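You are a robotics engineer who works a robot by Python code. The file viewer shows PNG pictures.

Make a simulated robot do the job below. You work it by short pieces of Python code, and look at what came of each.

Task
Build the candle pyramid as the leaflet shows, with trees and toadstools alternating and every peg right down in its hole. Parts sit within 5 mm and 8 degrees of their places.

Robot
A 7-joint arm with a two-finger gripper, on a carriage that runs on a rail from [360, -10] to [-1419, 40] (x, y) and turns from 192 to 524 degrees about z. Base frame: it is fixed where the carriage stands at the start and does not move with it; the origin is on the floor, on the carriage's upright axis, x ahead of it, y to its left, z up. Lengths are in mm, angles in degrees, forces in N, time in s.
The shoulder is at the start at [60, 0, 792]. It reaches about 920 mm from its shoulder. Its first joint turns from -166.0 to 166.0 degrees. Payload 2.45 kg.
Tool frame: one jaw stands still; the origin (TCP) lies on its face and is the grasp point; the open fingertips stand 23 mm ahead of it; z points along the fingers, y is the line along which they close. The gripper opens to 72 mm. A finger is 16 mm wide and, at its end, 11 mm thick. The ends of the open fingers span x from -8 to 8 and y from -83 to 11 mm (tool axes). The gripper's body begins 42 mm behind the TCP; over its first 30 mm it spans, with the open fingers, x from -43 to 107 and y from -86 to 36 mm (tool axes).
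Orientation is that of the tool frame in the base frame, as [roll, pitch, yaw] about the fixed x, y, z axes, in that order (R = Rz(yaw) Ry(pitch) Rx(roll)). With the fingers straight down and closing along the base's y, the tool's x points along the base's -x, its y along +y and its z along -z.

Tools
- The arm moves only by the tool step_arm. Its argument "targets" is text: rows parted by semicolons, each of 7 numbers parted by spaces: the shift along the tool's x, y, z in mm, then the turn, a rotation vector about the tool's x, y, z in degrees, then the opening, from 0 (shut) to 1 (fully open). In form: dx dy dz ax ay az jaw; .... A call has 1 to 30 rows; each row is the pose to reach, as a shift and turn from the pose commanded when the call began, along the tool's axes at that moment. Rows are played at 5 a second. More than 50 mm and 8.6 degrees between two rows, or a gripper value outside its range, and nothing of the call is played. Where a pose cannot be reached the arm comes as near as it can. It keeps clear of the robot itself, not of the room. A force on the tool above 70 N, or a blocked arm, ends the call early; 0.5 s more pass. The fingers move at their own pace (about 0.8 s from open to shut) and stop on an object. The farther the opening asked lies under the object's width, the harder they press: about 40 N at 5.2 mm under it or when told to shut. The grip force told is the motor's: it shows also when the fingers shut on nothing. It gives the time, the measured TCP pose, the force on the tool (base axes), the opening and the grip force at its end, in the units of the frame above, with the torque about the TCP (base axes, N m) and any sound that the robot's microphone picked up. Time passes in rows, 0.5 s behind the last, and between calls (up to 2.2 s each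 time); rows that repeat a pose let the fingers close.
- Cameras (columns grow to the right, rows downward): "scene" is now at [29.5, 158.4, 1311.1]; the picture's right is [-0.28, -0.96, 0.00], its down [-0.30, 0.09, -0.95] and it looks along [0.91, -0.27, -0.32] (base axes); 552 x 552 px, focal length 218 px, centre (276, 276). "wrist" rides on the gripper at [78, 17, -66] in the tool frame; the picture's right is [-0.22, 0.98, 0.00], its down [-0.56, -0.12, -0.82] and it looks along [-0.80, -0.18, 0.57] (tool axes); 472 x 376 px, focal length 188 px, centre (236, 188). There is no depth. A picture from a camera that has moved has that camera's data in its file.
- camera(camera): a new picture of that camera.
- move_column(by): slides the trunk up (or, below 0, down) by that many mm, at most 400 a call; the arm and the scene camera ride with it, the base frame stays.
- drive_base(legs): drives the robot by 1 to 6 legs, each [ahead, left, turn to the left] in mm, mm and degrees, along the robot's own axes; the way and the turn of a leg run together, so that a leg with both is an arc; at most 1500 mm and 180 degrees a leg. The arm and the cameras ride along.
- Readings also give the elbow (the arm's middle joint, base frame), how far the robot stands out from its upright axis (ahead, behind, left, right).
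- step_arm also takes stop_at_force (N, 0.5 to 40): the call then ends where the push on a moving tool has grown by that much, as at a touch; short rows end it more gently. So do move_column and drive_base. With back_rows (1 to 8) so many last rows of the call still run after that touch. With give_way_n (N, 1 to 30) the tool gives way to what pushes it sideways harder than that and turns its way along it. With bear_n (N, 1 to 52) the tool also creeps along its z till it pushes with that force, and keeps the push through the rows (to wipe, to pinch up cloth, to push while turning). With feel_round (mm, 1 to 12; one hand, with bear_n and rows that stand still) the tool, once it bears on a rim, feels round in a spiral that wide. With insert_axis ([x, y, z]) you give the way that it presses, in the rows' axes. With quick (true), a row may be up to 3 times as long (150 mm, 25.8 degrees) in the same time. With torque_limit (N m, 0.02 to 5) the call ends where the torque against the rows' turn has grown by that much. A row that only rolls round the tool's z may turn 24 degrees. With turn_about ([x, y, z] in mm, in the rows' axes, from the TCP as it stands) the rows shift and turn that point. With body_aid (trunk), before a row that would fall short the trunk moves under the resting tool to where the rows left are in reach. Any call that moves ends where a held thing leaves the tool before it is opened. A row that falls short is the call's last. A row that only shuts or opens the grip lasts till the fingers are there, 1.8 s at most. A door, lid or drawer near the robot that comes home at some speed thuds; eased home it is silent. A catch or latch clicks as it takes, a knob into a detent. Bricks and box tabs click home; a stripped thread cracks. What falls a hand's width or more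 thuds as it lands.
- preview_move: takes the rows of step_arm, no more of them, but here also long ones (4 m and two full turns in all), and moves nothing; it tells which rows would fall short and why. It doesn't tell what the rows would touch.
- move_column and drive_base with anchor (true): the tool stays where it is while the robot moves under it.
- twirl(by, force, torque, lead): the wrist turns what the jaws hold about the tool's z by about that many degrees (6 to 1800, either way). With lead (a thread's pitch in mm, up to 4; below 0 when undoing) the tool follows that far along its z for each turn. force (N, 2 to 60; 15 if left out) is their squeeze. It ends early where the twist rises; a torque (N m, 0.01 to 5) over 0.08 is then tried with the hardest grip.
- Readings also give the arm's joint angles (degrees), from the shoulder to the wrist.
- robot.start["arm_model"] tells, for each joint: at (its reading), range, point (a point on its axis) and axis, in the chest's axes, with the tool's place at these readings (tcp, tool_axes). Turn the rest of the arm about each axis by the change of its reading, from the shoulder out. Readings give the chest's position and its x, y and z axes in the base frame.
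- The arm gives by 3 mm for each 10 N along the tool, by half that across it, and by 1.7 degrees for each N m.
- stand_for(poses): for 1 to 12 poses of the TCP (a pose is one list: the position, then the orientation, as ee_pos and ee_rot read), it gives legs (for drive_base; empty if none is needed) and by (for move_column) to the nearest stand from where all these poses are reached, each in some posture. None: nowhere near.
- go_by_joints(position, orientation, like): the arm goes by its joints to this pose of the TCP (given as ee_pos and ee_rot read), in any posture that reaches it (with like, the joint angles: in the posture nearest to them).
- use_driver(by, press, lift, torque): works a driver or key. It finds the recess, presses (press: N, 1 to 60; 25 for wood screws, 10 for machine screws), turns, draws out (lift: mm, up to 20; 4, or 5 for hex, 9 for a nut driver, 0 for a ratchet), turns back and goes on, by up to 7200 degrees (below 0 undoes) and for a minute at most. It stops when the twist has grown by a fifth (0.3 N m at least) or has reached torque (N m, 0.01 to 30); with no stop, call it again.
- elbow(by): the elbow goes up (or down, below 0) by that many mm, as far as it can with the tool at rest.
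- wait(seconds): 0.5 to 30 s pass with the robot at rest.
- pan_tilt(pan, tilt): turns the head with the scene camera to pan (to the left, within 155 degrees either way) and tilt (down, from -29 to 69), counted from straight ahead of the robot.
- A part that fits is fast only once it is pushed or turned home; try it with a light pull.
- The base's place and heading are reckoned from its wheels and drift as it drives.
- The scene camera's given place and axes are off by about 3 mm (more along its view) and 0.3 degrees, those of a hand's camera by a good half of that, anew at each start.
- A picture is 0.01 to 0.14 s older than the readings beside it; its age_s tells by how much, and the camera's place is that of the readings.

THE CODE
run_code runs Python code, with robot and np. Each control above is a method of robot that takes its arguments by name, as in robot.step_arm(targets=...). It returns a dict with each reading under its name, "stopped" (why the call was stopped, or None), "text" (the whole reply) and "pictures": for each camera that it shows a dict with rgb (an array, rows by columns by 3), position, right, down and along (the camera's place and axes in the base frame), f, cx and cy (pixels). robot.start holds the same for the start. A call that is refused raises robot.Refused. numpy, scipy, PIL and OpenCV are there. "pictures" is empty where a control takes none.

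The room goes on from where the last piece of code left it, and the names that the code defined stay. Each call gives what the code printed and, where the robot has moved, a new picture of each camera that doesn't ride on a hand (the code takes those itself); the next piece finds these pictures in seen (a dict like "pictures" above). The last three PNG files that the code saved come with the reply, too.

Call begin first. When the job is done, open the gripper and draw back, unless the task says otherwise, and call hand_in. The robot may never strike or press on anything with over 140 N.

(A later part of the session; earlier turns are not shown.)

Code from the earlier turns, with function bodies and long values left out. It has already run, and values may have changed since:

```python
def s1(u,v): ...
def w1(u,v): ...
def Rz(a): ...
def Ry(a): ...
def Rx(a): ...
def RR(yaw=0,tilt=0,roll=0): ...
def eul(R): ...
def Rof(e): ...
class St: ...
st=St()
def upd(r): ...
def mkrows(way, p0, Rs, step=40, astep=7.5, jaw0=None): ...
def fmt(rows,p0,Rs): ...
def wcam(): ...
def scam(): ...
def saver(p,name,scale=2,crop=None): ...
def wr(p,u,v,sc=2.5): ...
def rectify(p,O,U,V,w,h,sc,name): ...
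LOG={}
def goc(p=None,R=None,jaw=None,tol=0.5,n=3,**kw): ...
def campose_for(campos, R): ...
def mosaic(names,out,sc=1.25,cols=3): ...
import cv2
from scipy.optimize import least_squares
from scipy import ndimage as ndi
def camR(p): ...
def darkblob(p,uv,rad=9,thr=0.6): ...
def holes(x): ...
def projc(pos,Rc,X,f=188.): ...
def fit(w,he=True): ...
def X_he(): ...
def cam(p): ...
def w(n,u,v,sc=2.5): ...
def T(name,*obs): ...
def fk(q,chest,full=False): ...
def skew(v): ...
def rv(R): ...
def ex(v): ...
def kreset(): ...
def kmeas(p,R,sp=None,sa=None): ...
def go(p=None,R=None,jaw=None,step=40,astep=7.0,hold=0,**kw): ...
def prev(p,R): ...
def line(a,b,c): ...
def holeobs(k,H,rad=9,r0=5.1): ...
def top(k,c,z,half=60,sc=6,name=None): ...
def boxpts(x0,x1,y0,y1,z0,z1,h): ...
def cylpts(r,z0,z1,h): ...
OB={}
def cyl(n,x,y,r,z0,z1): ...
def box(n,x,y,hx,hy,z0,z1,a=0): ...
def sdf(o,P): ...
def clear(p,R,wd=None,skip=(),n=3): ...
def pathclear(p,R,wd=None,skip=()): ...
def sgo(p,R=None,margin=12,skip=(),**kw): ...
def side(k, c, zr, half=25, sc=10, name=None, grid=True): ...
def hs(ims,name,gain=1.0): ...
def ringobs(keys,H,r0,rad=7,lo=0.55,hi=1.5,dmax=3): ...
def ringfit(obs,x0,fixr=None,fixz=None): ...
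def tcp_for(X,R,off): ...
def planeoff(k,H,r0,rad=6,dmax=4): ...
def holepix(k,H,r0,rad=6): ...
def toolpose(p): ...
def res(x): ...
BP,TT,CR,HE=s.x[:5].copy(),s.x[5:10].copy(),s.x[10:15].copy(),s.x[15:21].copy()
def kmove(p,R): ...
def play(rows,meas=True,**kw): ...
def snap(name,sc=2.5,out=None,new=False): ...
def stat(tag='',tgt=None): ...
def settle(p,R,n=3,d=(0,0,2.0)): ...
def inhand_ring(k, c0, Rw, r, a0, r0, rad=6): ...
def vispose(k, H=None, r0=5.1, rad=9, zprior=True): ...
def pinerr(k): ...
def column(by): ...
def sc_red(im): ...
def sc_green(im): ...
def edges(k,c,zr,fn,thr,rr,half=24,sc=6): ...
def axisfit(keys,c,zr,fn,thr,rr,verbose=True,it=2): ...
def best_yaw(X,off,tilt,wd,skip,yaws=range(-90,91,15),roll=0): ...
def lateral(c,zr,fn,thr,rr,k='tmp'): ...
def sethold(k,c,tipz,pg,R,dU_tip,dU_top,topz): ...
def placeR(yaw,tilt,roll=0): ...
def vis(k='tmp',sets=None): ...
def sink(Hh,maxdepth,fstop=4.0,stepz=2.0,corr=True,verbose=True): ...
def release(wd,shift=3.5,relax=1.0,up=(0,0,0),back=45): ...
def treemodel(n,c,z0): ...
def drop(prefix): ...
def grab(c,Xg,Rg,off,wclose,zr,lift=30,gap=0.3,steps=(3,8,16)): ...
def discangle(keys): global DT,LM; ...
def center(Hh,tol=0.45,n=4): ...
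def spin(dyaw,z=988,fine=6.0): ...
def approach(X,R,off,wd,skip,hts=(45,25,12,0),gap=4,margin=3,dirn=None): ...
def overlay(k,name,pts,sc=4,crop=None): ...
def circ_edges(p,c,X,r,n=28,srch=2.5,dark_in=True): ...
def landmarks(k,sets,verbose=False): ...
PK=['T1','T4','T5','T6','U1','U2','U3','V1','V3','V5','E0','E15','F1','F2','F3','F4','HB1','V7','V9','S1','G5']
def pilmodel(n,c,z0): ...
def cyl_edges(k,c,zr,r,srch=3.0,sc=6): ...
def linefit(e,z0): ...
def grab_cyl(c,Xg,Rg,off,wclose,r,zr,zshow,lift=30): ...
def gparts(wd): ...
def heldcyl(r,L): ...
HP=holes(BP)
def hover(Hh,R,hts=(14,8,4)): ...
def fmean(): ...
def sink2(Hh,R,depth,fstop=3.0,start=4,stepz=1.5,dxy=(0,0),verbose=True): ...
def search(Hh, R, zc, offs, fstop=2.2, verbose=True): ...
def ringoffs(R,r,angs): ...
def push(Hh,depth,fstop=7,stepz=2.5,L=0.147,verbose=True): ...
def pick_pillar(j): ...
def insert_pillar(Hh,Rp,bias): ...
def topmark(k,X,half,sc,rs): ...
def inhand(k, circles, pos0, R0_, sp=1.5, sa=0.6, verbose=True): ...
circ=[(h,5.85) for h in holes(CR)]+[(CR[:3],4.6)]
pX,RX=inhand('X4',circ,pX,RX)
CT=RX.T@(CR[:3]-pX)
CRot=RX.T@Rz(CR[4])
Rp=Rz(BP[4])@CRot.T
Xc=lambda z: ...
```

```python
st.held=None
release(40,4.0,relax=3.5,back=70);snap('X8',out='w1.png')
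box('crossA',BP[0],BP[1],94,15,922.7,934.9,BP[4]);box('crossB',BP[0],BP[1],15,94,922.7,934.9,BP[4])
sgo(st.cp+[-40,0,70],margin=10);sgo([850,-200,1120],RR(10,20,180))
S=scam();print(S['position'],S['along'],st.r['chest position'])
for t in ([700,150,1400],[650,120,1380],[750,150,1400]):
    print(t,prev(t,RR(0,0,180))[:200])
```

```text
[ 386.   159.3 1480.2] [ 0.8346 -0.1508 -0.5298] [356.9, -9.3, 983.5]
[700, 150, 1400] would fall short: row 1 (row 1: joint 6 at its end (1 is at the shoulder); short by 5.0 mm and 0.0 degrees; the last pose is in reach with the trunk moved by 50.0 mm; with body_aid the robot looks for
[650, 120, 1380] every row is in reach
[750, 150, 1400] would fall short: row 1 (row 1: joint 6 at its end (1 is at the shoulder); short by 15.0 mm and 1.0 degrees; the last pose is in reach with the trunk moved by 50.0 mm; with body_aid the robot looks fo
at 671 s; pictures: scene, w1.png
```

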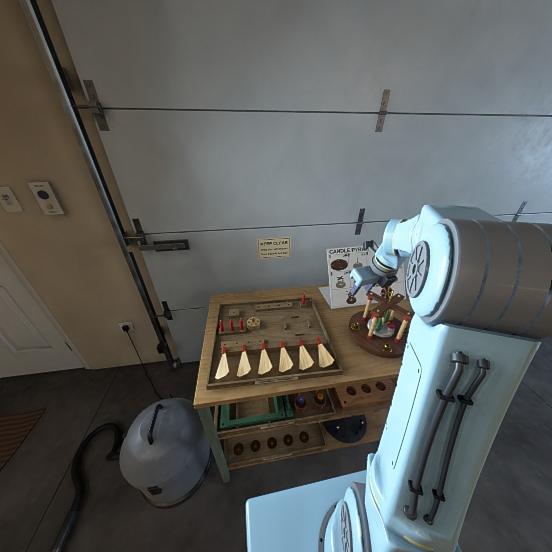

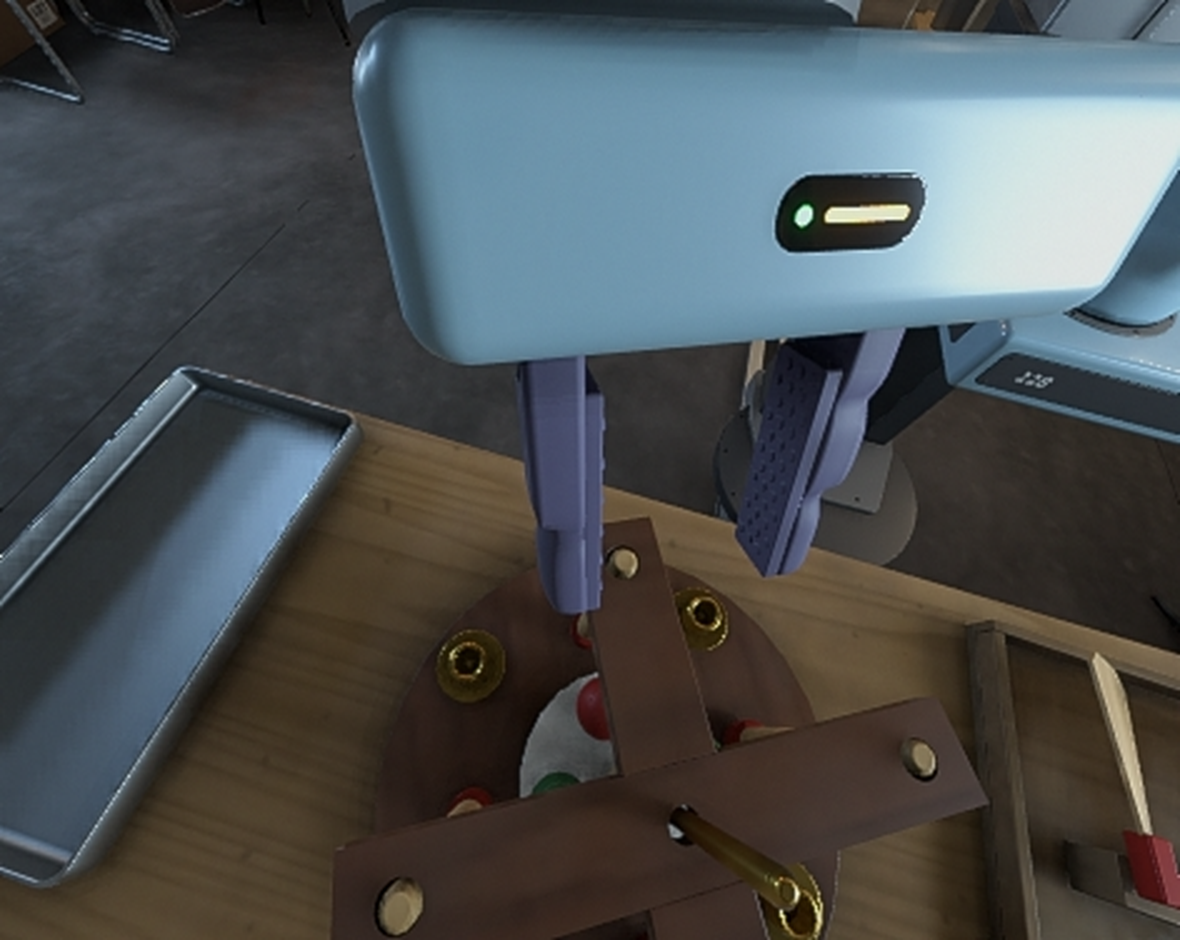

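```python
sgo([800,0,1250],RR(30,30,120));
t=[640,200,1360];R=RR(80,75,90);print(prev(t,R)[:300])
sgo([720,120,1330],RR(65,55,90));sgo(t,R,hold=3);print(st.q)
GS={}
def gshot(n):
    S=scam();GS[n]=(S,st.mp.copy(),st.mR.copy());return S
def gview(n,U,V,O,w_,h_,sc=4):
    S,p,R=GS[n];im=rectify(S,p+R@np.array(O,float),R@np.array(U,float),R@np.array(V,float),w_,h_,sc,None).copy()
    for a in range(0,w_,20):
        v=np.array(O)+a*np.array(U);cv2.line(im,(a*sc,0),(a*sc,h_*sc),(255,255,0),1);cv2.putText(im,'%d'%(v@np.abs(U)),(a*sc+2,12),0,0.4,(255,0,0),1)
    for a in range(0,h_,20):
        v=np.array(O)+a*np.array(V);cv2.line(im,(0,a*sc),(w_*sc,a*sc),(255,255,0),1);cv2.putText(im,'%d'%(v@np.abs(V)),(2,a*sc+12),0,0.4,(255,0,0),1)
    return im
S=gshot('a');print(st.mR.T@(S['position']-st.mp))
```

```text
every row is in reach
[-22.6 -23.9  -6.2 113.6  49.2  76.  -13.6]
[ 242.83483354   92.86719777 -113.05106577]
at 677 s; pictures: scene
```

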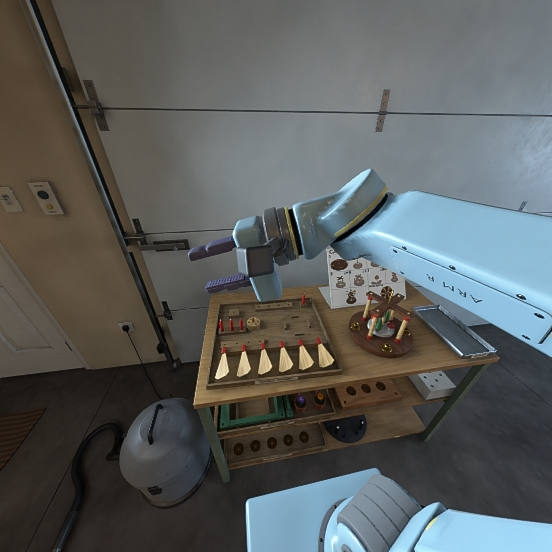

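```python
Rb=st.cR.copy();pb=st.cp-Rb[:,2]*58
print(prev(pb,Rb@Rz(21))[:200]);go(pb,Rb@Rz(21),hold=3);S=gshot('x');print(st.mR.T@(S['position']-st.mp))
print(prev(pb,Rb@Rz(-69))[:200]);go(pb,Rb@Rz(-69),hold=3);S=gshot('y');print(st.mR.T@(S['position']-st.mp))
a=gview('x',[0,1,0],[0,0,1],[0,-100,-200],180,240);b=gview('y',[1,0,0],[0,0,1],[-80,0,-200],200,240)
hs([a,b],'m.png',1.1)
```

```text
every row is in reach
[260.57704792  -2.68293919 -53.77614155]
every row is in reach
[  3.00727481 259.93481335 -55.79475607]
at 682 s; pictures: scene, m.png
```

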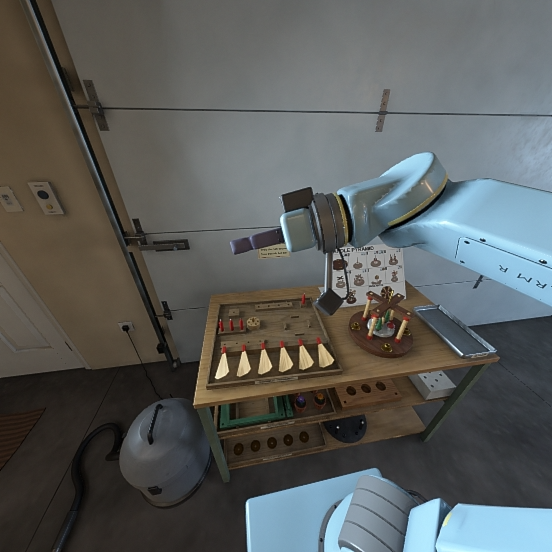

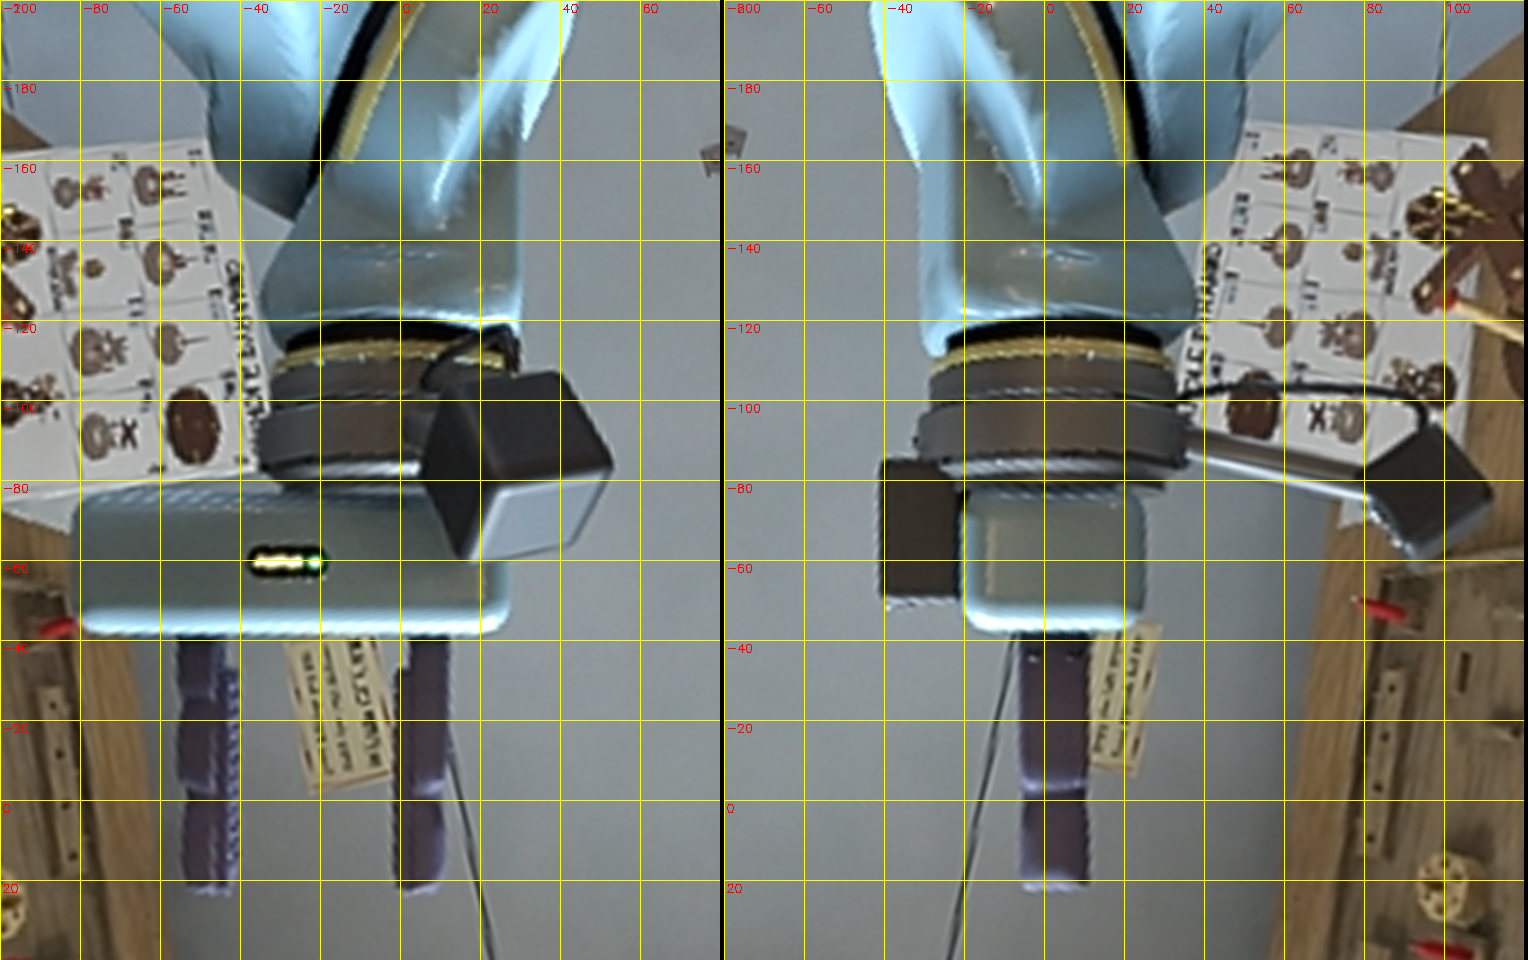

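```python
print(st.q);print(prev(pb,Rb@Rz(-152))[:200]);go(pb,Rb@Rz(-152),hold=3);S=gshot('b');print(st.mR.T@(S['position']-st.mp),st.q)
a=gview('b',[0,-1,0],[0,0,1],[-40,80,-200],180,240);b=gview('b',[0,-1,0],[0,0,1],[-20,80,-200],180,240)
hs([a,b],'m.png',1.2)
go(pb,Rb@Rz(-60))
```

```text
[-42.  -29.3 -22.3 111.7  38.5  73.5 -74.3]
every row is in reach
[-256.56617008   29.12853389  -56.8747538 ] [ -67.7  -37.   -29.3  112.    24.9   55.  -135.7]
at 688 s; pictures: scene, m.png
```

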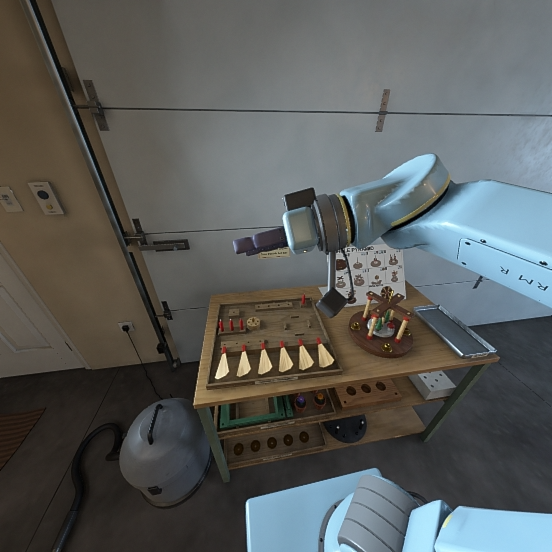

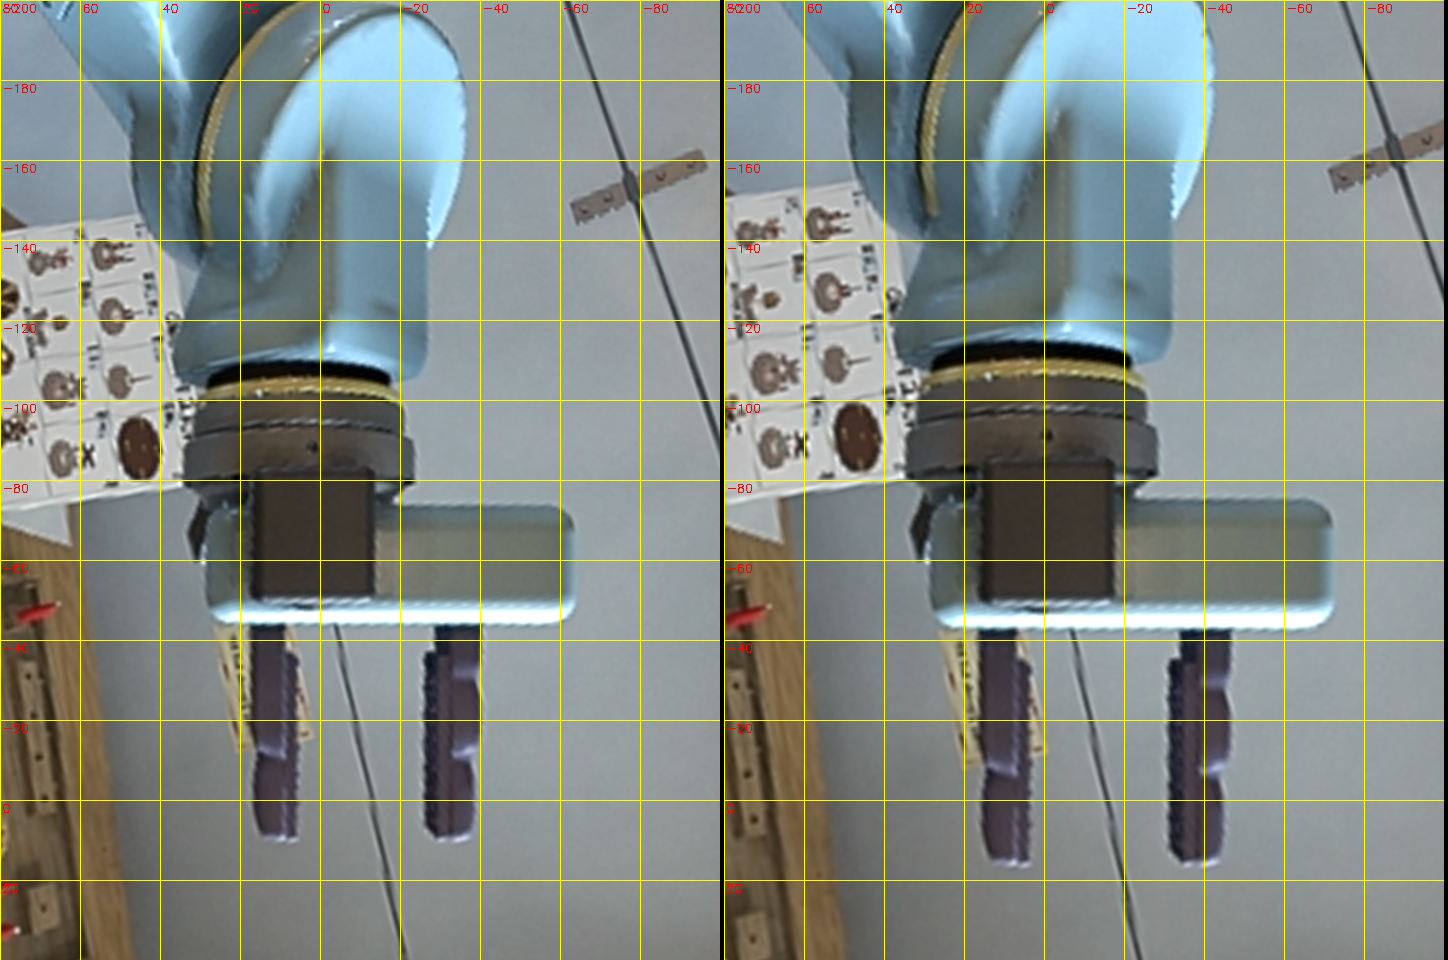

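```python
sgo([720,120,1330],RR(65,55,30));sgo([850,0,1150],RR(10,25,0));print(st.q)
GF=np.vstack([boxpts(-8,8,0,11,0,23,2.5),boxpts(-8.5,8.5,0,14,-42,0,3)])
GB=np.vstack([boxpts(-21,21,-75,28,-78,-42,3),boxpts(-43,-20,-17,17,-84,-48,3)])
GC=np.vstack([boxpts(73,108,0,37,-94,-56,4),boxpts(30,82,0,25,-94,-73,4)])
GW=np.vstack([cylpts(36,-150,-78,5),cylpts(70,-250,-140,7)])
CUP=np.array([BP[:3]+103*np.array([np.cos(np.radians(BP[4]+45-90*j)),np.sin(np.radians(BP[4]+45-90*j)),0]) for j in range(4)])
hs([side(k,CUP[j],(775,825),26,6) for k,j in (('V10',3),('K1',3),('K2',2),('C1',3))],'m.png',1.4)
ims=[]
for k,j in (('D9',2),('B1',3),('K4',1),('X5',2),('V7',0)): ims.append(topmark(k,np.r_[CUP[j][:2],807],16,9,(7.2,10.5)))
hs(ims,'m2.png',1.6)
CAN=[axisfit(PK+['G9','K1','K2','K3'],c,(800,825),sc_red,0.7,(5.5,8)) for c in [(1089.5,266.7),(1087.1,225.8),(1084.4,184.6),(1207.5,-128.7)]]
hs([side(k,CAN[j],(760,860),16,7) for k,j in (('F3',0),('F4',2),('F2',3),('K1',3),('T6',3))],'m3.png',1.5)
```

```text
[-16.6  -0.3 -17.3 110.1  -7.8  53.1 -28.4]
[1089.41  268.82] sd [0.33 0.33] [('T4', 7.7, -0.2), ('T6', 6.1, 0.6), ('U1', 7.4, -0.0), ('U2', 7.2, -0.1), ('U3', 6.8, -0.2), ('F3', 6.3, 0.4), ('S1', 6.0, -0.5)]
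[1087.19  226.54] sd [0.33 0.32] [('T1', 6.9, -0.3), ('T4', 7.2, -0.2), ('T5', 6.6, 0.1), ('T6', 6.5, 0.3), ('U2', 7.0, 0.1), ('F1', 6.7, 0.2), ('F3', 6.2, 0.1), ('F4', 6.2, -0.1)]
[1084.33  184.42] sd [0.37 0.41] [('T1', 6.7, -0.0), ('T5', 6.7, 0.1), ('T6', 6.4, 0.5), ('U2', 6.9, -0.1), ('V3', 6.5, 0.4), ('F1', 6.6, 0.2), ('F2', 6.7, 0.0), ('F4', 6.3, 0.1), ('V7', 7.0, -2.6), ('V9', 5.6, -0.2), ('S1', 6.8, -2.7)]
[1205.65 -128.46] sd [0.42 0.35] [('T5', 6.8, -0.2), ('T6', 6.9, -0.1), ('U2', 6.3, 0.2), ('F1', 6.5, 0.4), ('F2', 6.1, -0.2), ('V7', 6.7, -0.2), ('V9', 6.8, -0.3), ('S1', 7.0, -0.4), ('K1', 5.7, 1.4), ('K2', 5.7, 0.7)]
at 691 s; pictures: scene, m.png, m2.png, m3.png
```

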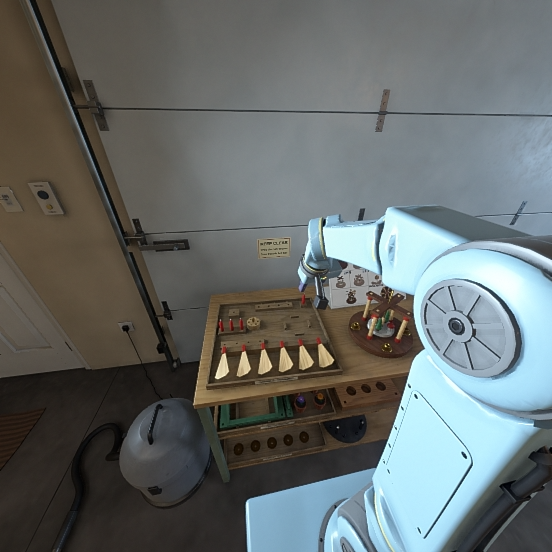

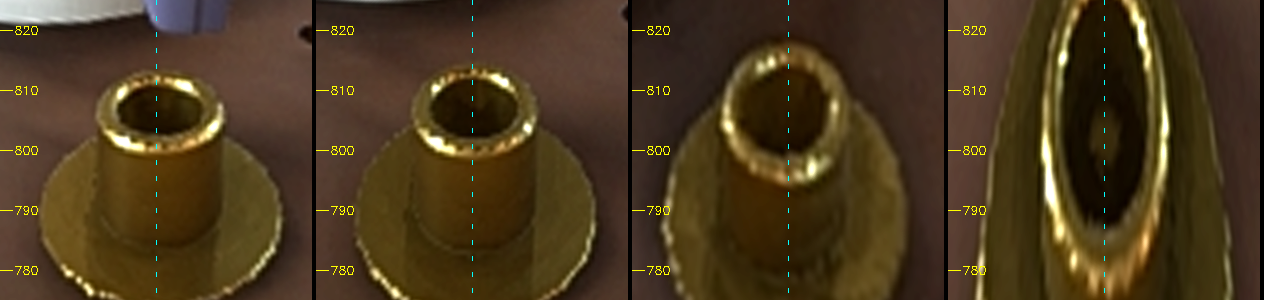

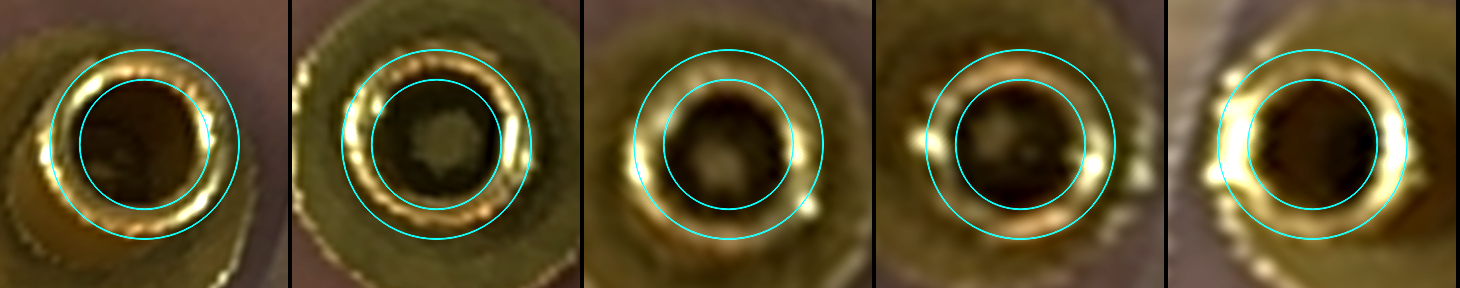

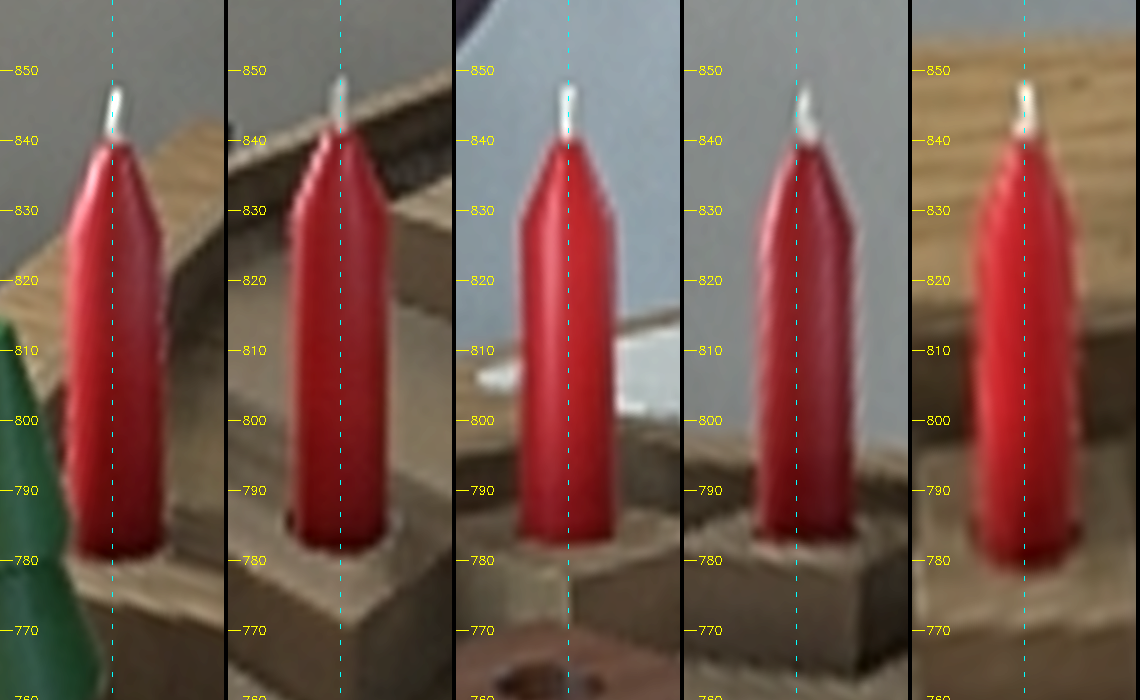

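```python
CUP=np.array([BP[:3]+102.3*np.array([np.cos(np.radians(BP[4]+45-90*j)),np.sin(np.radians(BP[4]+45-90*j)),0]) for j in range(4)]);CUP[:,2]=806
for j in range(4): cyl('cup%d'%j,CUP[j,0],CUP[j,1],10.5,BP[2],806)
cyl('shaft',BP[0],BP[1],3.3,800,998)
NEAR={k:o for k,o in OB.items() if k[0]=='P' or k.startswith(('cross','shaft','fig','leaf','cup','base','disc'))}
GP=gparts(24);names=sum([[k]*len(v) for k,v in GP.items()],[]);GALL=np.vstack(list(GP.values()))
def quick(p,R):
    P=GALL@R.T+p;best=(99,)
    for on,o in NEAR.items():
        d=sdf(o,P);i=d.argmin()
        if d[i]<best[0]: best=(round(float(d[i]),1),names[i],on)
    return best
axis0=np.array([357.,-9.3]);res_=[]
for roll in (0,180):
  for yaw in range(-110,71,10):
    for zc,zg in ((843,16),(851,17)):
      # least lean that reaches
      for t in np.arange(6,75,1.0):
        R=RR(yaw,t,roll);p=tcp_for(np.r_[CUP[1][:2],zc],R,[0,-7,zg]);wr_=p-R[:,2]*181.6
        if np.linalg.norm(wr_[:2]-axis0)-60<=728: res_.append((quick(p,R),roll,yaw,zc,t));break
res_.sort(reverse=True)
for r_ in res_[:14]: print(r_)
```

```text
((-0.8, 'body', 'crossA'), 180, -30, 851, np.float64(11.0))
((-1.1, 'body', 'crossA'), 180, -40, 851, np.float64(11.0))
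((-1.5, 'body', 'crossA'), 180, -30, 843, np.float64(11.0))
((-2.2, 'body', 'crossA'), 180, -40, 843, np.float64(11.0))
((-2.7, 'body', 'crossA'), 180, -50, 851, np.float64(11.0))
((-4.0, 'body', 'crossA'), 180, -50, 843, np.float64(11.0))
((-4.0, 'body', 'crossA'), 180, -60, 851, np.float64(12.0))
((-5.2, 'body', 'crossA'), 180, -20, 843, np.float64(12.0))
((-5.5, 'body', 'crossA'), 180, -60, 843, np.float64(12.0))
((-5.5, 'body', 'crossA'), 180, -80, 851, np.float64(15.0))
((-5.8, 'wrist', 'crossA'), 0, -80, 843, np.float64(20.0))
((-5.8, 'body', 'crossA'), 180, -70, 843, np.float64(13.0))
((-5.8, 'body', 'crossA'), 180, -80, 843, np.float64(15.0))
((-5.9, 'cam', 'crossB'), 0, 30, 843, np.float64(20.0))
at 691 s; pictures: none, as the robot has not moved
```

```python
GBOX={'body':(-21,21,-75,28,-78,-42),'motor':(-43,-20,-17,17,-84,-48),'cam':(73,108,0,37,-94,-56),'brk':(30,82,0,25,-94,-73),'fing':(-8.5,8.5,-38,14,-42,23)}
def gsdf(Q):
    out={}
    for k,b in GBOX.items():
        c=np.array([(b[0]+b[1])/2,(b[2]+b[3])/2,(b[4]+b[5])/2]);h=np.array([b[1]-b[0],b[3]-b[2],b[5]-b[4]])/2
        d=np.abs(Q-c)-h;out[k]=(np.linalg.norm(np.maximum(d,0),axis=1)+np.minimum(d.max(1),0)).min()
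    out['flange']=sdf(('c',0,0,36,-150,-78),Q).min();out['knuckle']=(np.linalg.norm(Q-[0,0,-182],axis=1)-55).min()
    return out
def frame_pts(B):
    P=[np.vstack([boxpts(-94,94,-15,15,922.7,935,3),boxpts(-15,15,-94,94,922.7,935,3)])@Rz(B[4]).T+[B[0],B[1],0]]
    for h in holes(B):
        for r,a,b in ((7.6,800,904),(11,904,923),(5,935,937)): P.append(cylpts(r,a,b,3)+[h[0],h[1],0])
    P.append(cylpts(3,935,998,3)+[B[0],B[1],0]);return np.vstack(P)
FP=frame_pts(BP);FPn=FP[np.linalg.norm(FP[:,:2]-CUP[1][:2],axis=1)<125]
def q2(p,R,P=None):
    o=gsdf(((FPn if P is None else P)-p)@R);k=min(o,key=o.get);return round(float(o[k]),1),k
res_=[]
for reach,lab in ((788.5,'turned'),):
 for yaw in range(-50,-9,4):
  for zt in (852,858,864,872,880):     # TCP height
   for xo in (0,3,5):
      for t in np.arange(6,30,0.25):
        R=RR(yaw,t,180);zg=(zt-850)/np.cos(np.radians(t))
        # candle axis crosses the pad 8 mm above the fingertip at tool x=-xo
        X0=R@np.array([-xo,-7,15]);p=np.r_[CUP[1][:2]-X0[:2],zt];wr_=p-R[:,2]*181.6
        if np.linalg.norm(wr_[:2]-axis0)<=reach: res_.append((q2(p,R),yaw,zt,xo,t,round(wr_[2])));break
res_.sort(reverse=True)
for r_ in res_[:12]: print(r_)
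print([r_ for r_ in res_ if r_[3]==0][:3]);print([r_ for r_ in res_ if r_[3]==3][:3])
```

```text
((5.8, 'motor'), -34, 880, 5, np.float64(12.0), 1058)
((4.7, 'motor'), -34, 880, 3, np.float64(11.5), 1058)
((4.5, 'motor'), -38, 880, 5, np.float64(12.0), 1058)
((4.2, 'motor'), -34, 872, 5, np.float64(12.0), 1050)
((3.6, 'motor'), -38, 880, 3, np.float64(11.5), 1058)
((3.6, 'motor'), -42, 880, 5, np.float64(12.0), 1058)
((3.6, 'body'), -30, 880, 5, np.float64(12.25), 1057)
((3.2, 'motor'), -34, 872, 3, np.float64(11.5), 1050)
((3.2, 'motor'), -38, 872, 5, np.float64(12.0), 1050)
((3.1, 'motor'), -46, 880, 5, np.float64(12.0), 1058)
((3.0, 'motor'), -34, 880, 0, np.float64(10.75), 1058)
((2.9, 'motor'), -50, 880, 5, np.float64(12.0), 1058)
[((3.0, 'motor'), -34, 880, 0, np.float64(10.75), 1058), ((2.3, 'motor'), -38, 880, 0, np.float64(10.5), 1059), ((1.7, 'motor'), -34, 872, 0, np.float64(10.75), 1050)]
[((4.7, 'motor'), -34, 880, 3, np.float64(11.5), 1058), ((3.6, 'motor'), -38, 880, 3, np.float64(11.5), 1058), ((3.2, 'motor'), -34, 872, 3, np.float64(11.5), 1050)]
at 691 s; pictures: none, as the robot has not moved
```

```python
sh=np.array([417.,-9.5])
for j,ts,yaws in ((3,(25,),range(-50,11,10)),(0,(10,15,20),range(-130,-59,10)),(2,(6,10,14),range(20,91,10))):
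    out=[]
    for t in ts:
        for yaw in yaws:
            R=RR(yaw,t,0);p=tcp_for(np.r_[CUP[j][:2],840],R,[0,-7,12]);wr_=p-R[:,2]*181.6
            c=min(q2(p+[0,0,dz],R,FP) for dz in (0,20,50));d=np.linalg.norm(wr_[:2]-sh)
            if d<718: out.append((c,t,yaw,round(d)))
    print(j,sorted(out,reverse=True)[:5])
drop('can')
for j in range(4): cyl('can%d'%j,*CAN[j],7,780,849)
print(st.r['chest position'],st.q)
```

```text
3 [((30.3, 'body'), 25, -20, 498), ((29.9, 'motor'), 25, -30, 496), ((27.4, 'body'), 25, -40, 496), ((24.7, 'body'), 25, -50, 499), ((20.5, 'body'), 25, -10, 503)]
0 [((26.3, 'motor'), 20, -120, 668), ((25.3, 'body'), 20, -110, 656), ((25.3, 'body'), 20, -130, 678), ((23.2, 'body'), 15, -130, 674), ((22.9, 'motor'), 15, -120, 665)]
2 [((22.9, 'body'), 14, 50, 708), ((22.3, 'motor'), 14, 60, 716), ((21.2, 'body'), 10, 50, 707), ((19.9, 'flange'), 14, 40, 700), ((19.6, 'motor'), 10, 60, 713)]
[356.7, -9.5, 983.4] [-16.6  -0.3 -17.3 110.1  -7.8  53.1 -28.4]
at 691 s; pictures: none, as the robot has not moved
```

```python
def saucer_pts(p,c,X,r=20,n=60,srch=3):
    im=np.asarray(p['rgb']).astype(float);g=(im[...,1]-im[...,2]+0.6*(im[...,1]-im[...,0]))/(im.sum(-1)/3+10)
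    a=np.linspace(0,2*np.pi,n,endpoint=False);P=np.array(X)+r*np.stack([np.cos(a),np.sin(a),0*a],1)
    Rc=np.array([c['right'],c['down'],c['along']]).T
    if ((P-c['position'])@c['along']).min()<15: return []
    uv=projc(c['position'],Rc,P);tg=np.roll(uv,-1,0)-np.roll(uv,1,0);nr=np.stack([tg[:,1],-tg[:,0]],1);nr/=np.linalg.norm(nr,axis=1)[:,None]
    if np.mean(np.sum(nr*(uv-uv.mean(0)),1))<0: nr=-nr
    s=np.arange(-srch-1.5,srch+1.51,0.25);out=[]
    for i in range(n):
        q=uv[i]+s[:,None]*nr[i]
        if q.min()<1 or q[:,0].max()>470 or q[:,1].max()>374: continue
        v=ndi.map_coordinates(g,[q[:,1]-0.5,q[:,0]-0.5],order=1);d=v[:-6]-v[6:];k=int(np.argmax(d))
        if k<2 or k>len(d)-3 or d[k]<0.15 or v[-1]>0.25: continue
        wv=np.clip(d[k-2:k+3],0,None)**2;out.append((P[i]-np.array(X),uv[i]+(s[3:-3][k-2:k+3]*wv).sum()/wv.sum()*nr[i],nr[i]))
    return out
E=[]
for k in [k for k in LOG if k[0] in 'BCD' and 'fix' in LOG[k]]+['V8','V9','K2']:
    c=cam(k)
    for j in range(4):
        X=np.r_[CUP[j][:2],789.5]
        if np.linalg.norm(X-c['position'])>300: continue
        e=saucer_pts(LOG[k],c,X)
        if len(e)>25: E.append((k,j,np.array([a[0] for a in e]),np.array([a[1] for a in e]),np.array([a[2] for a in e])))
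def f(x):
    o=[]
    for k,j,P,U,N in E:
        c=cam(k);o+=list(np.sum((projc(c['position'],np.array([c['right'],c['down'],c['along']]).T,P*x[9]/20+np.r_[x[2*j:2*j+2],x[8]])-U)*N,1))
    return np.array(o)
s=least_squares(f,np.r_[CUP[:,:2].ravel(),789.5,20],loss='cauchy',f_scale=0.4);print(len(E),s.x.round(2),np.median(np.abs(s.fun)))
cc=s.x[:8].reshape(4,2);print(np.linalg.norm(cc-BP[:2],axis=1),np.degrees(np.arctan2(*(cc-BP[:2]).T[::-1])),cc.mean(0));SZ,SR=s.x[8:10]
```

```text
57 [1000.67 -305.57 1064.17 -435.32  934.36 -497.92  870.97 -368.42  790.3    19.68] 0.49670194179907345
[101.19243598 103.08756956 102.26555943 101.37511072] [  70.54640115  -19.45526489 -108.59229824  161.26434638] [ 967.54205321 -401.80849285]
at 691 s; pictures: none, as the robot has not moved
```

```python
CUP=np.array([BP[:3]+102*np.array([np.cos(np.radians(BP[4]+45-90*j)),np.sin(np.radians(BP[4]+45-90*j)),0]) for j in range(4)]);CUP[:,2]=806
def pick_candle(j,yaw,t,roll=0,zc=818,off=(0,-7,12.),wd=24):
    Rg=RR(yaw,t,roll);off=np.array(off,float);Xg=np.r_[CAN[j],zc];OB.pop('can%d'%j,None)
    approach(Xg,Rg,off,wd,(),hts=(45,28,12,0),gap=4,margin=3);print(st.q)
    x=grab_cyl(CAN[j],Xg,Rg,off,8,6.9,(786,806),(760,852),lift=30)
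    return x
sgo([1120,-110,940],RR(-5,25))
x=pick_candle(3,-8,26)
```

```text
clear at grasp [(20.2, 'fix', 'rimB'), (21.5, 'mov', 'rimB'), (23.4, 'mov', 'rimR')]
at grasp cmd [1202.3 -116.5  828.8] meas-cmd [0.5 0.5 0.1] [-0.08 -0.13 -0.09] F [-0.5 -0.3  0.3] M [0.01 0.03 0.01] w 23.9 g 0.1
[  1.8  72.3 -18.3  40.3   9.3  50.6 -21.9]
before [1.439 0.04 ] 0.03 6.999999999999998
near [2.071 0.023] in tool y -7.33
shut cmd [1201.2 -122.5  828.8] meas-cmd [ 0.3  0.6 -0.1] [-0.13 -0.16 -0.18] F [ 0.   0.3 -0.5] M [0.01 0.01 0.02] w 12.3 g 39.8
up cmd [1201.4 -122.2  859.1] meas-cmd [0.4 0.6 0.6] [-0.05 -0.04 -0.04] F [ 0.   0.  -0.5] M [-0.02  0.02 -0.02] w 12.3 g 39.8
held [ 0.856  -0.0092] 0.03 6.699999999999999
at 708 s; pictures: scene, m.png
```

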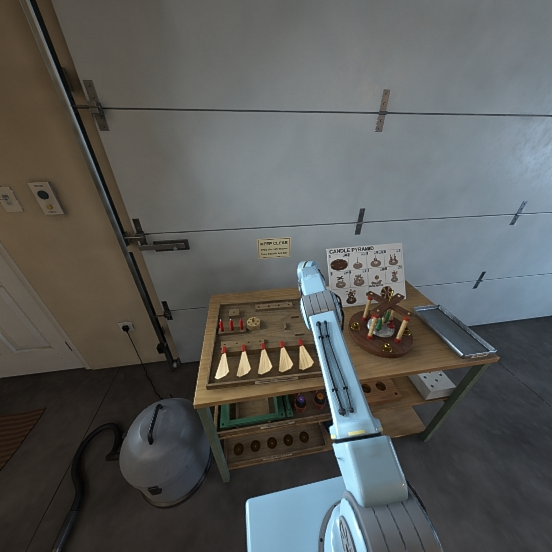

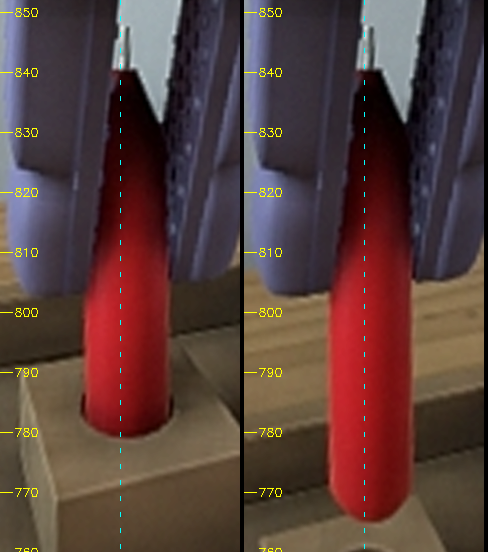

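```python
def hold_candle(j):
    x,e,rr=linefit(cyl_edges('G4',CAN[j],(772,804),6.9),818);print(x.round(3),e,rr)
    sethold('G4',CAN[j],769.5,st.pg,st.Rgr,x[0]+x[1]*(769.5-818),x[0],818);heldcyl(7,78);print('y at pad',(st.tip-st.ax*48)[1],st.r['gripper_width']/2)
hold_candle(3)
sgo(st.cp+[0,0,70]);sgo([900,-200,930],RR(-15,26));column(-60)
Hh=CUP[3];Rp=placeR(-22,26)
sgo(tcp_for(Hh+[-15,5,45],Rp,st.tip),Rp,hold=2)
LM=[]
def hover2(Hh,R,hts):
    for h in hts:
        go(tcp_for(Hh+[0,0,h],R,st.tip),R,step=10,hold=3,stop_at_force=3);print(h,'readings',(st.mp+st.mR@st.tip-Hh-[0,0,h]).round(2))
hover2(Hh,Rp,(25,17,11,8));print(st.q)
def cupview(k,Hh,name='m.png'):
    p=LOG[k];p['fix']=(0.5*(st.cp+st.mp),st.mR.copy())
    a=side(k,Hh,(780,850),24,9);b=topmark(k,Hh,18,15,(7.4,10.5));hs([a,b],name,1.5)
snap('G5');cupview('G5',Hh)
```

```text
[ 0.895 -0.006] 0.04358620514857908 6.749999999999999
tip [21.5  -6.44 55.47] ax [ 0.44  -0.006  0.898]
y at pad -6.135820478600579 6.15
[ 901.2 -202.1  874.8] [ 16.3  26.3  -8.  115.9  26.8  16.2 -40.8] [357.2, -9.4, 922.7]
25 readings [1.68 1.   2.1 ]
17 readings [-0.67  0.77  1.7 ]
11 readings [0.71 1.59 0.79]
8 readings [0.22 0.19 0.62]
[ 36.7  31.8  -4.9 105.3  25.8  24.6 -52.6]
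at 719 s; pictures: scene, m.png
```

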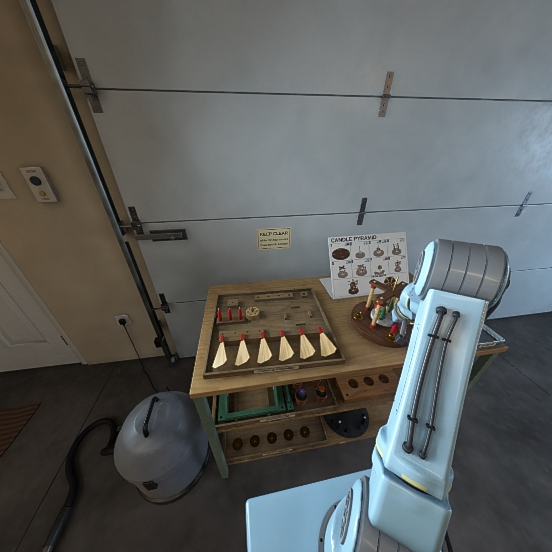

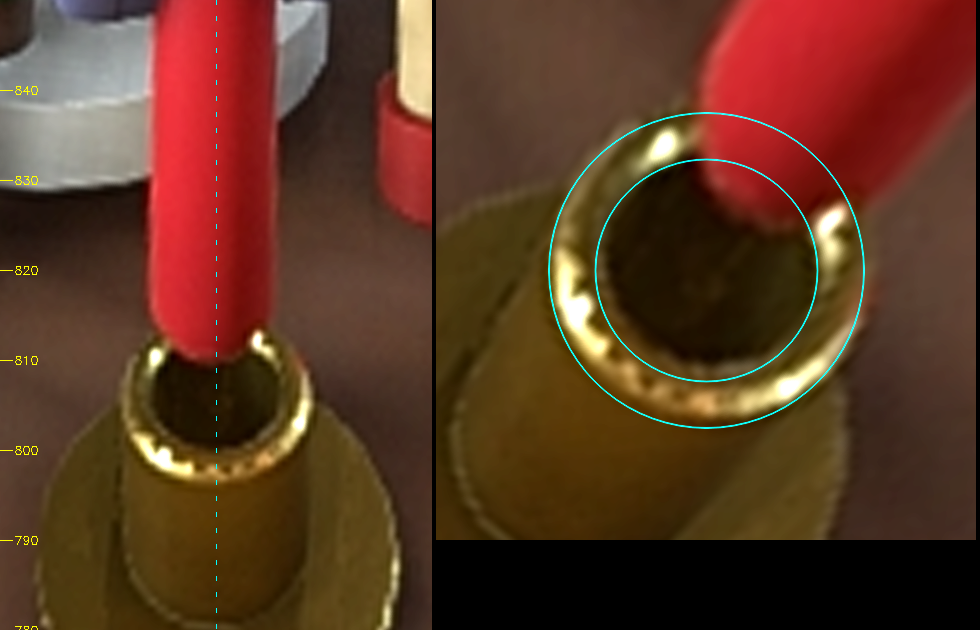

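```python
def insert_candle(Hh,Rp,bias=np.zeros(2),depth=17):
    h,e=sink2(Hh,Rp,0.1,2.2,dxy=bias)
    if st.F[2]>2.2:
        zc=e[2];snap('miss')
        offs=[bias+o for o in ringoffs(Rp,1.4,(180,0,-120,120,60,-60))]
        o=search(Hh,Rp,zc,offs);print('found',o)
        if o is None: return None
    return push(Hh,depth,fstop=4)
e=insert_candle(Hh,Rp)
snap('G6');cupview('G6',Hh)
```

```text
4 [-0.2  1.9  3.8] F [-0.8  0.4  0.2] M [-0.02 -0.02  0.03]
2.5 [-0.9  1.2  3.1] F [-0.1 -0.4 -0.2] M [ 0.02 -0.01  0.  ]
1.0 [ 0.8 -1.   1.2] F [ 0.1 -0.4  0. ] M [-0.01 -0.04  0.02]
-0.5 [ 0.3 -0.3 -0.3] F [ 0.5  0.8 -0.3] M [0.   0.05 0.01]
-2.0 [ 0.2 -0.8 -1.3] F [-0.8  1.3  0.3] M [ 0.03  0.   -0.02]
-3.5 [-1.  -0.6 -2.7] F [-1.2  1.8  0.9] M [0.06 0.01 0.04]
[-0.4 -1.3 -5.4] F [-0.3  0.5  0.1] M [ 0.05 -0.02  0.01]
[-0.7 -0.4 -9.4] F [ 0.1  0.6 -0.3] M [0.   0.01 0.  ]
[ -0.3  -0.3 -11.9] F [-0.1  0.4 -0.9] M [-0.04 -0.01 -0.01]
[ -0.6  -0.8 -13.8] F [0.1 0.  0.5] M [0.02 0.01 0.03]
[ -0.6  -0.6 -13.4] F [0.4 0.4 4.8] M [-0.03  0.    0.02]
at 729 s; pictures: scene, m.png
```

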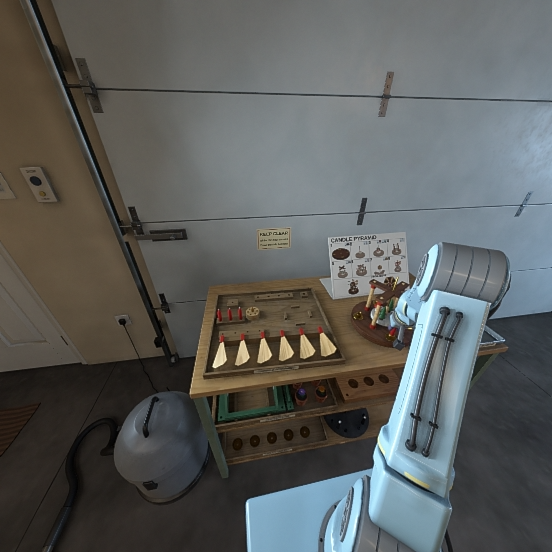

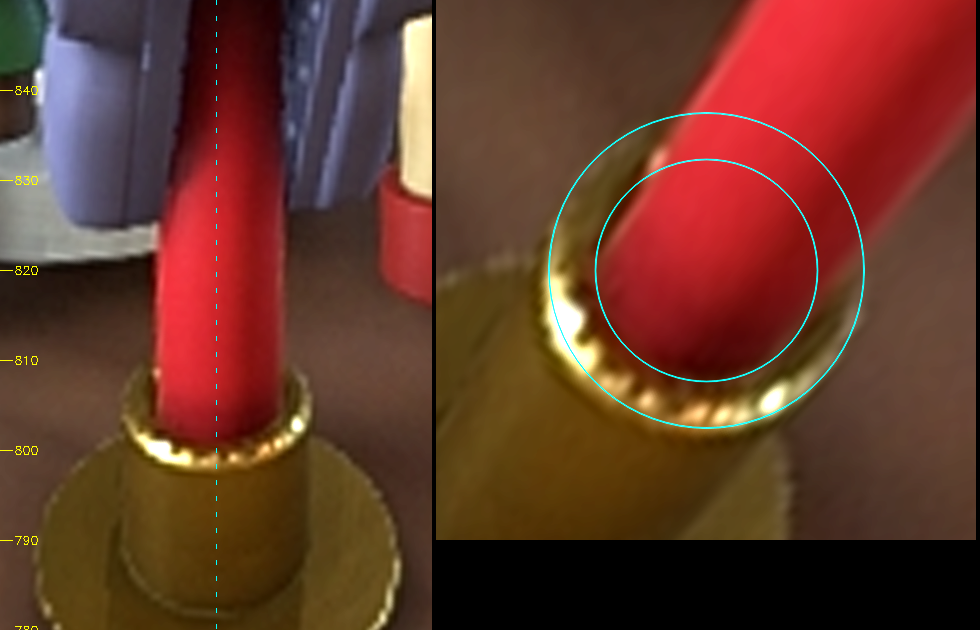

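```python
e=push(Hh,17,fstop=10,stepz=1.2)
st.held=None;release(24,4.0,relax=3.0,back=50);cyl('C3',*CUP[3][:2],7,800,873)
snap('G7');LOG['G7']['fix']=(0.5*(st.cp+st.mp),st.mR.copy());side('G7',CUP[3],(780,885),22,6,'m2.png')
sgo(st.cp+[-10,30,50],margin=10);sgo([950,0,960],RR(0,18));column(60);sgo([1060,275,930],RR(8,18))
x=pick_candle(0,8,18);hold_candle(0)
```

```text
[ -0.8  -0.9 -13.5] F [-0.6  1.   6.8] M [ 0.   -0.02  0.01]
[ -0.9  -1.4 -13.5] F [-0.2  1.   9.4] M [-0.01 -0.01 -0.02]
[ -1.   -1.3 -13.6] F [ 0.4  0.7 11.6] M [-0.02 -0.03 -0.01]
[ 951.3    0.6 1021.5] [-11.2  22.6 -12.8 101.6  -3.8  45.  -17. ] [358.1, -10.6, 980.9]
clear at grasp [(7.6, 'mov', 'can1'), (18.1, 'fix', 'rimL'), (19.9, 'body', 'can1')]
at grasp cmd [1084.4  278.8  829.8] meas-cmd [ 0.3 -0.6  0.7] [ 0.01  0.05 -0.02] F [-0.3 -0.2 -0.3] M [ 0.03 -0.02  0.  ] w 24.4 g 0.0
[-29.3  62.3 -10.1  59.1  -7.3  48.7   1.4]
before [-0.142  0.001] 0.06 6.749999999999999
near [1.028 0.033] in tool y -7.87
shut cmd [1084.8  275.1  829.4] meas-cmd [ 0.5  0.1 -0.8] [ 0.01  0.06 -0.05] F [-0.2 -0.8  0.3] M [-0.01  0.03 -0.02] w 12.5 g 39.9
up cmd [1084.7  275.5  859.9] meas-cmd [-0.2  0.9  0.9] [0.   0.07 0.01] F [0.  0.5 0.9] M [0.03 0.02 0.01] w 12.5 g 39.5
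held [-0.461   0.0112] 0.07 6.899999999999999
[-0.747 -0.001] 0.04155061643401231 6.899999999999999
tip [14.82 -6.19 58.18] ax [ 0.309 -0.001  0.951]
y at pad -6.120069869881744 6.25
at 756 s; pictures: scene, m2.png, m.png
```

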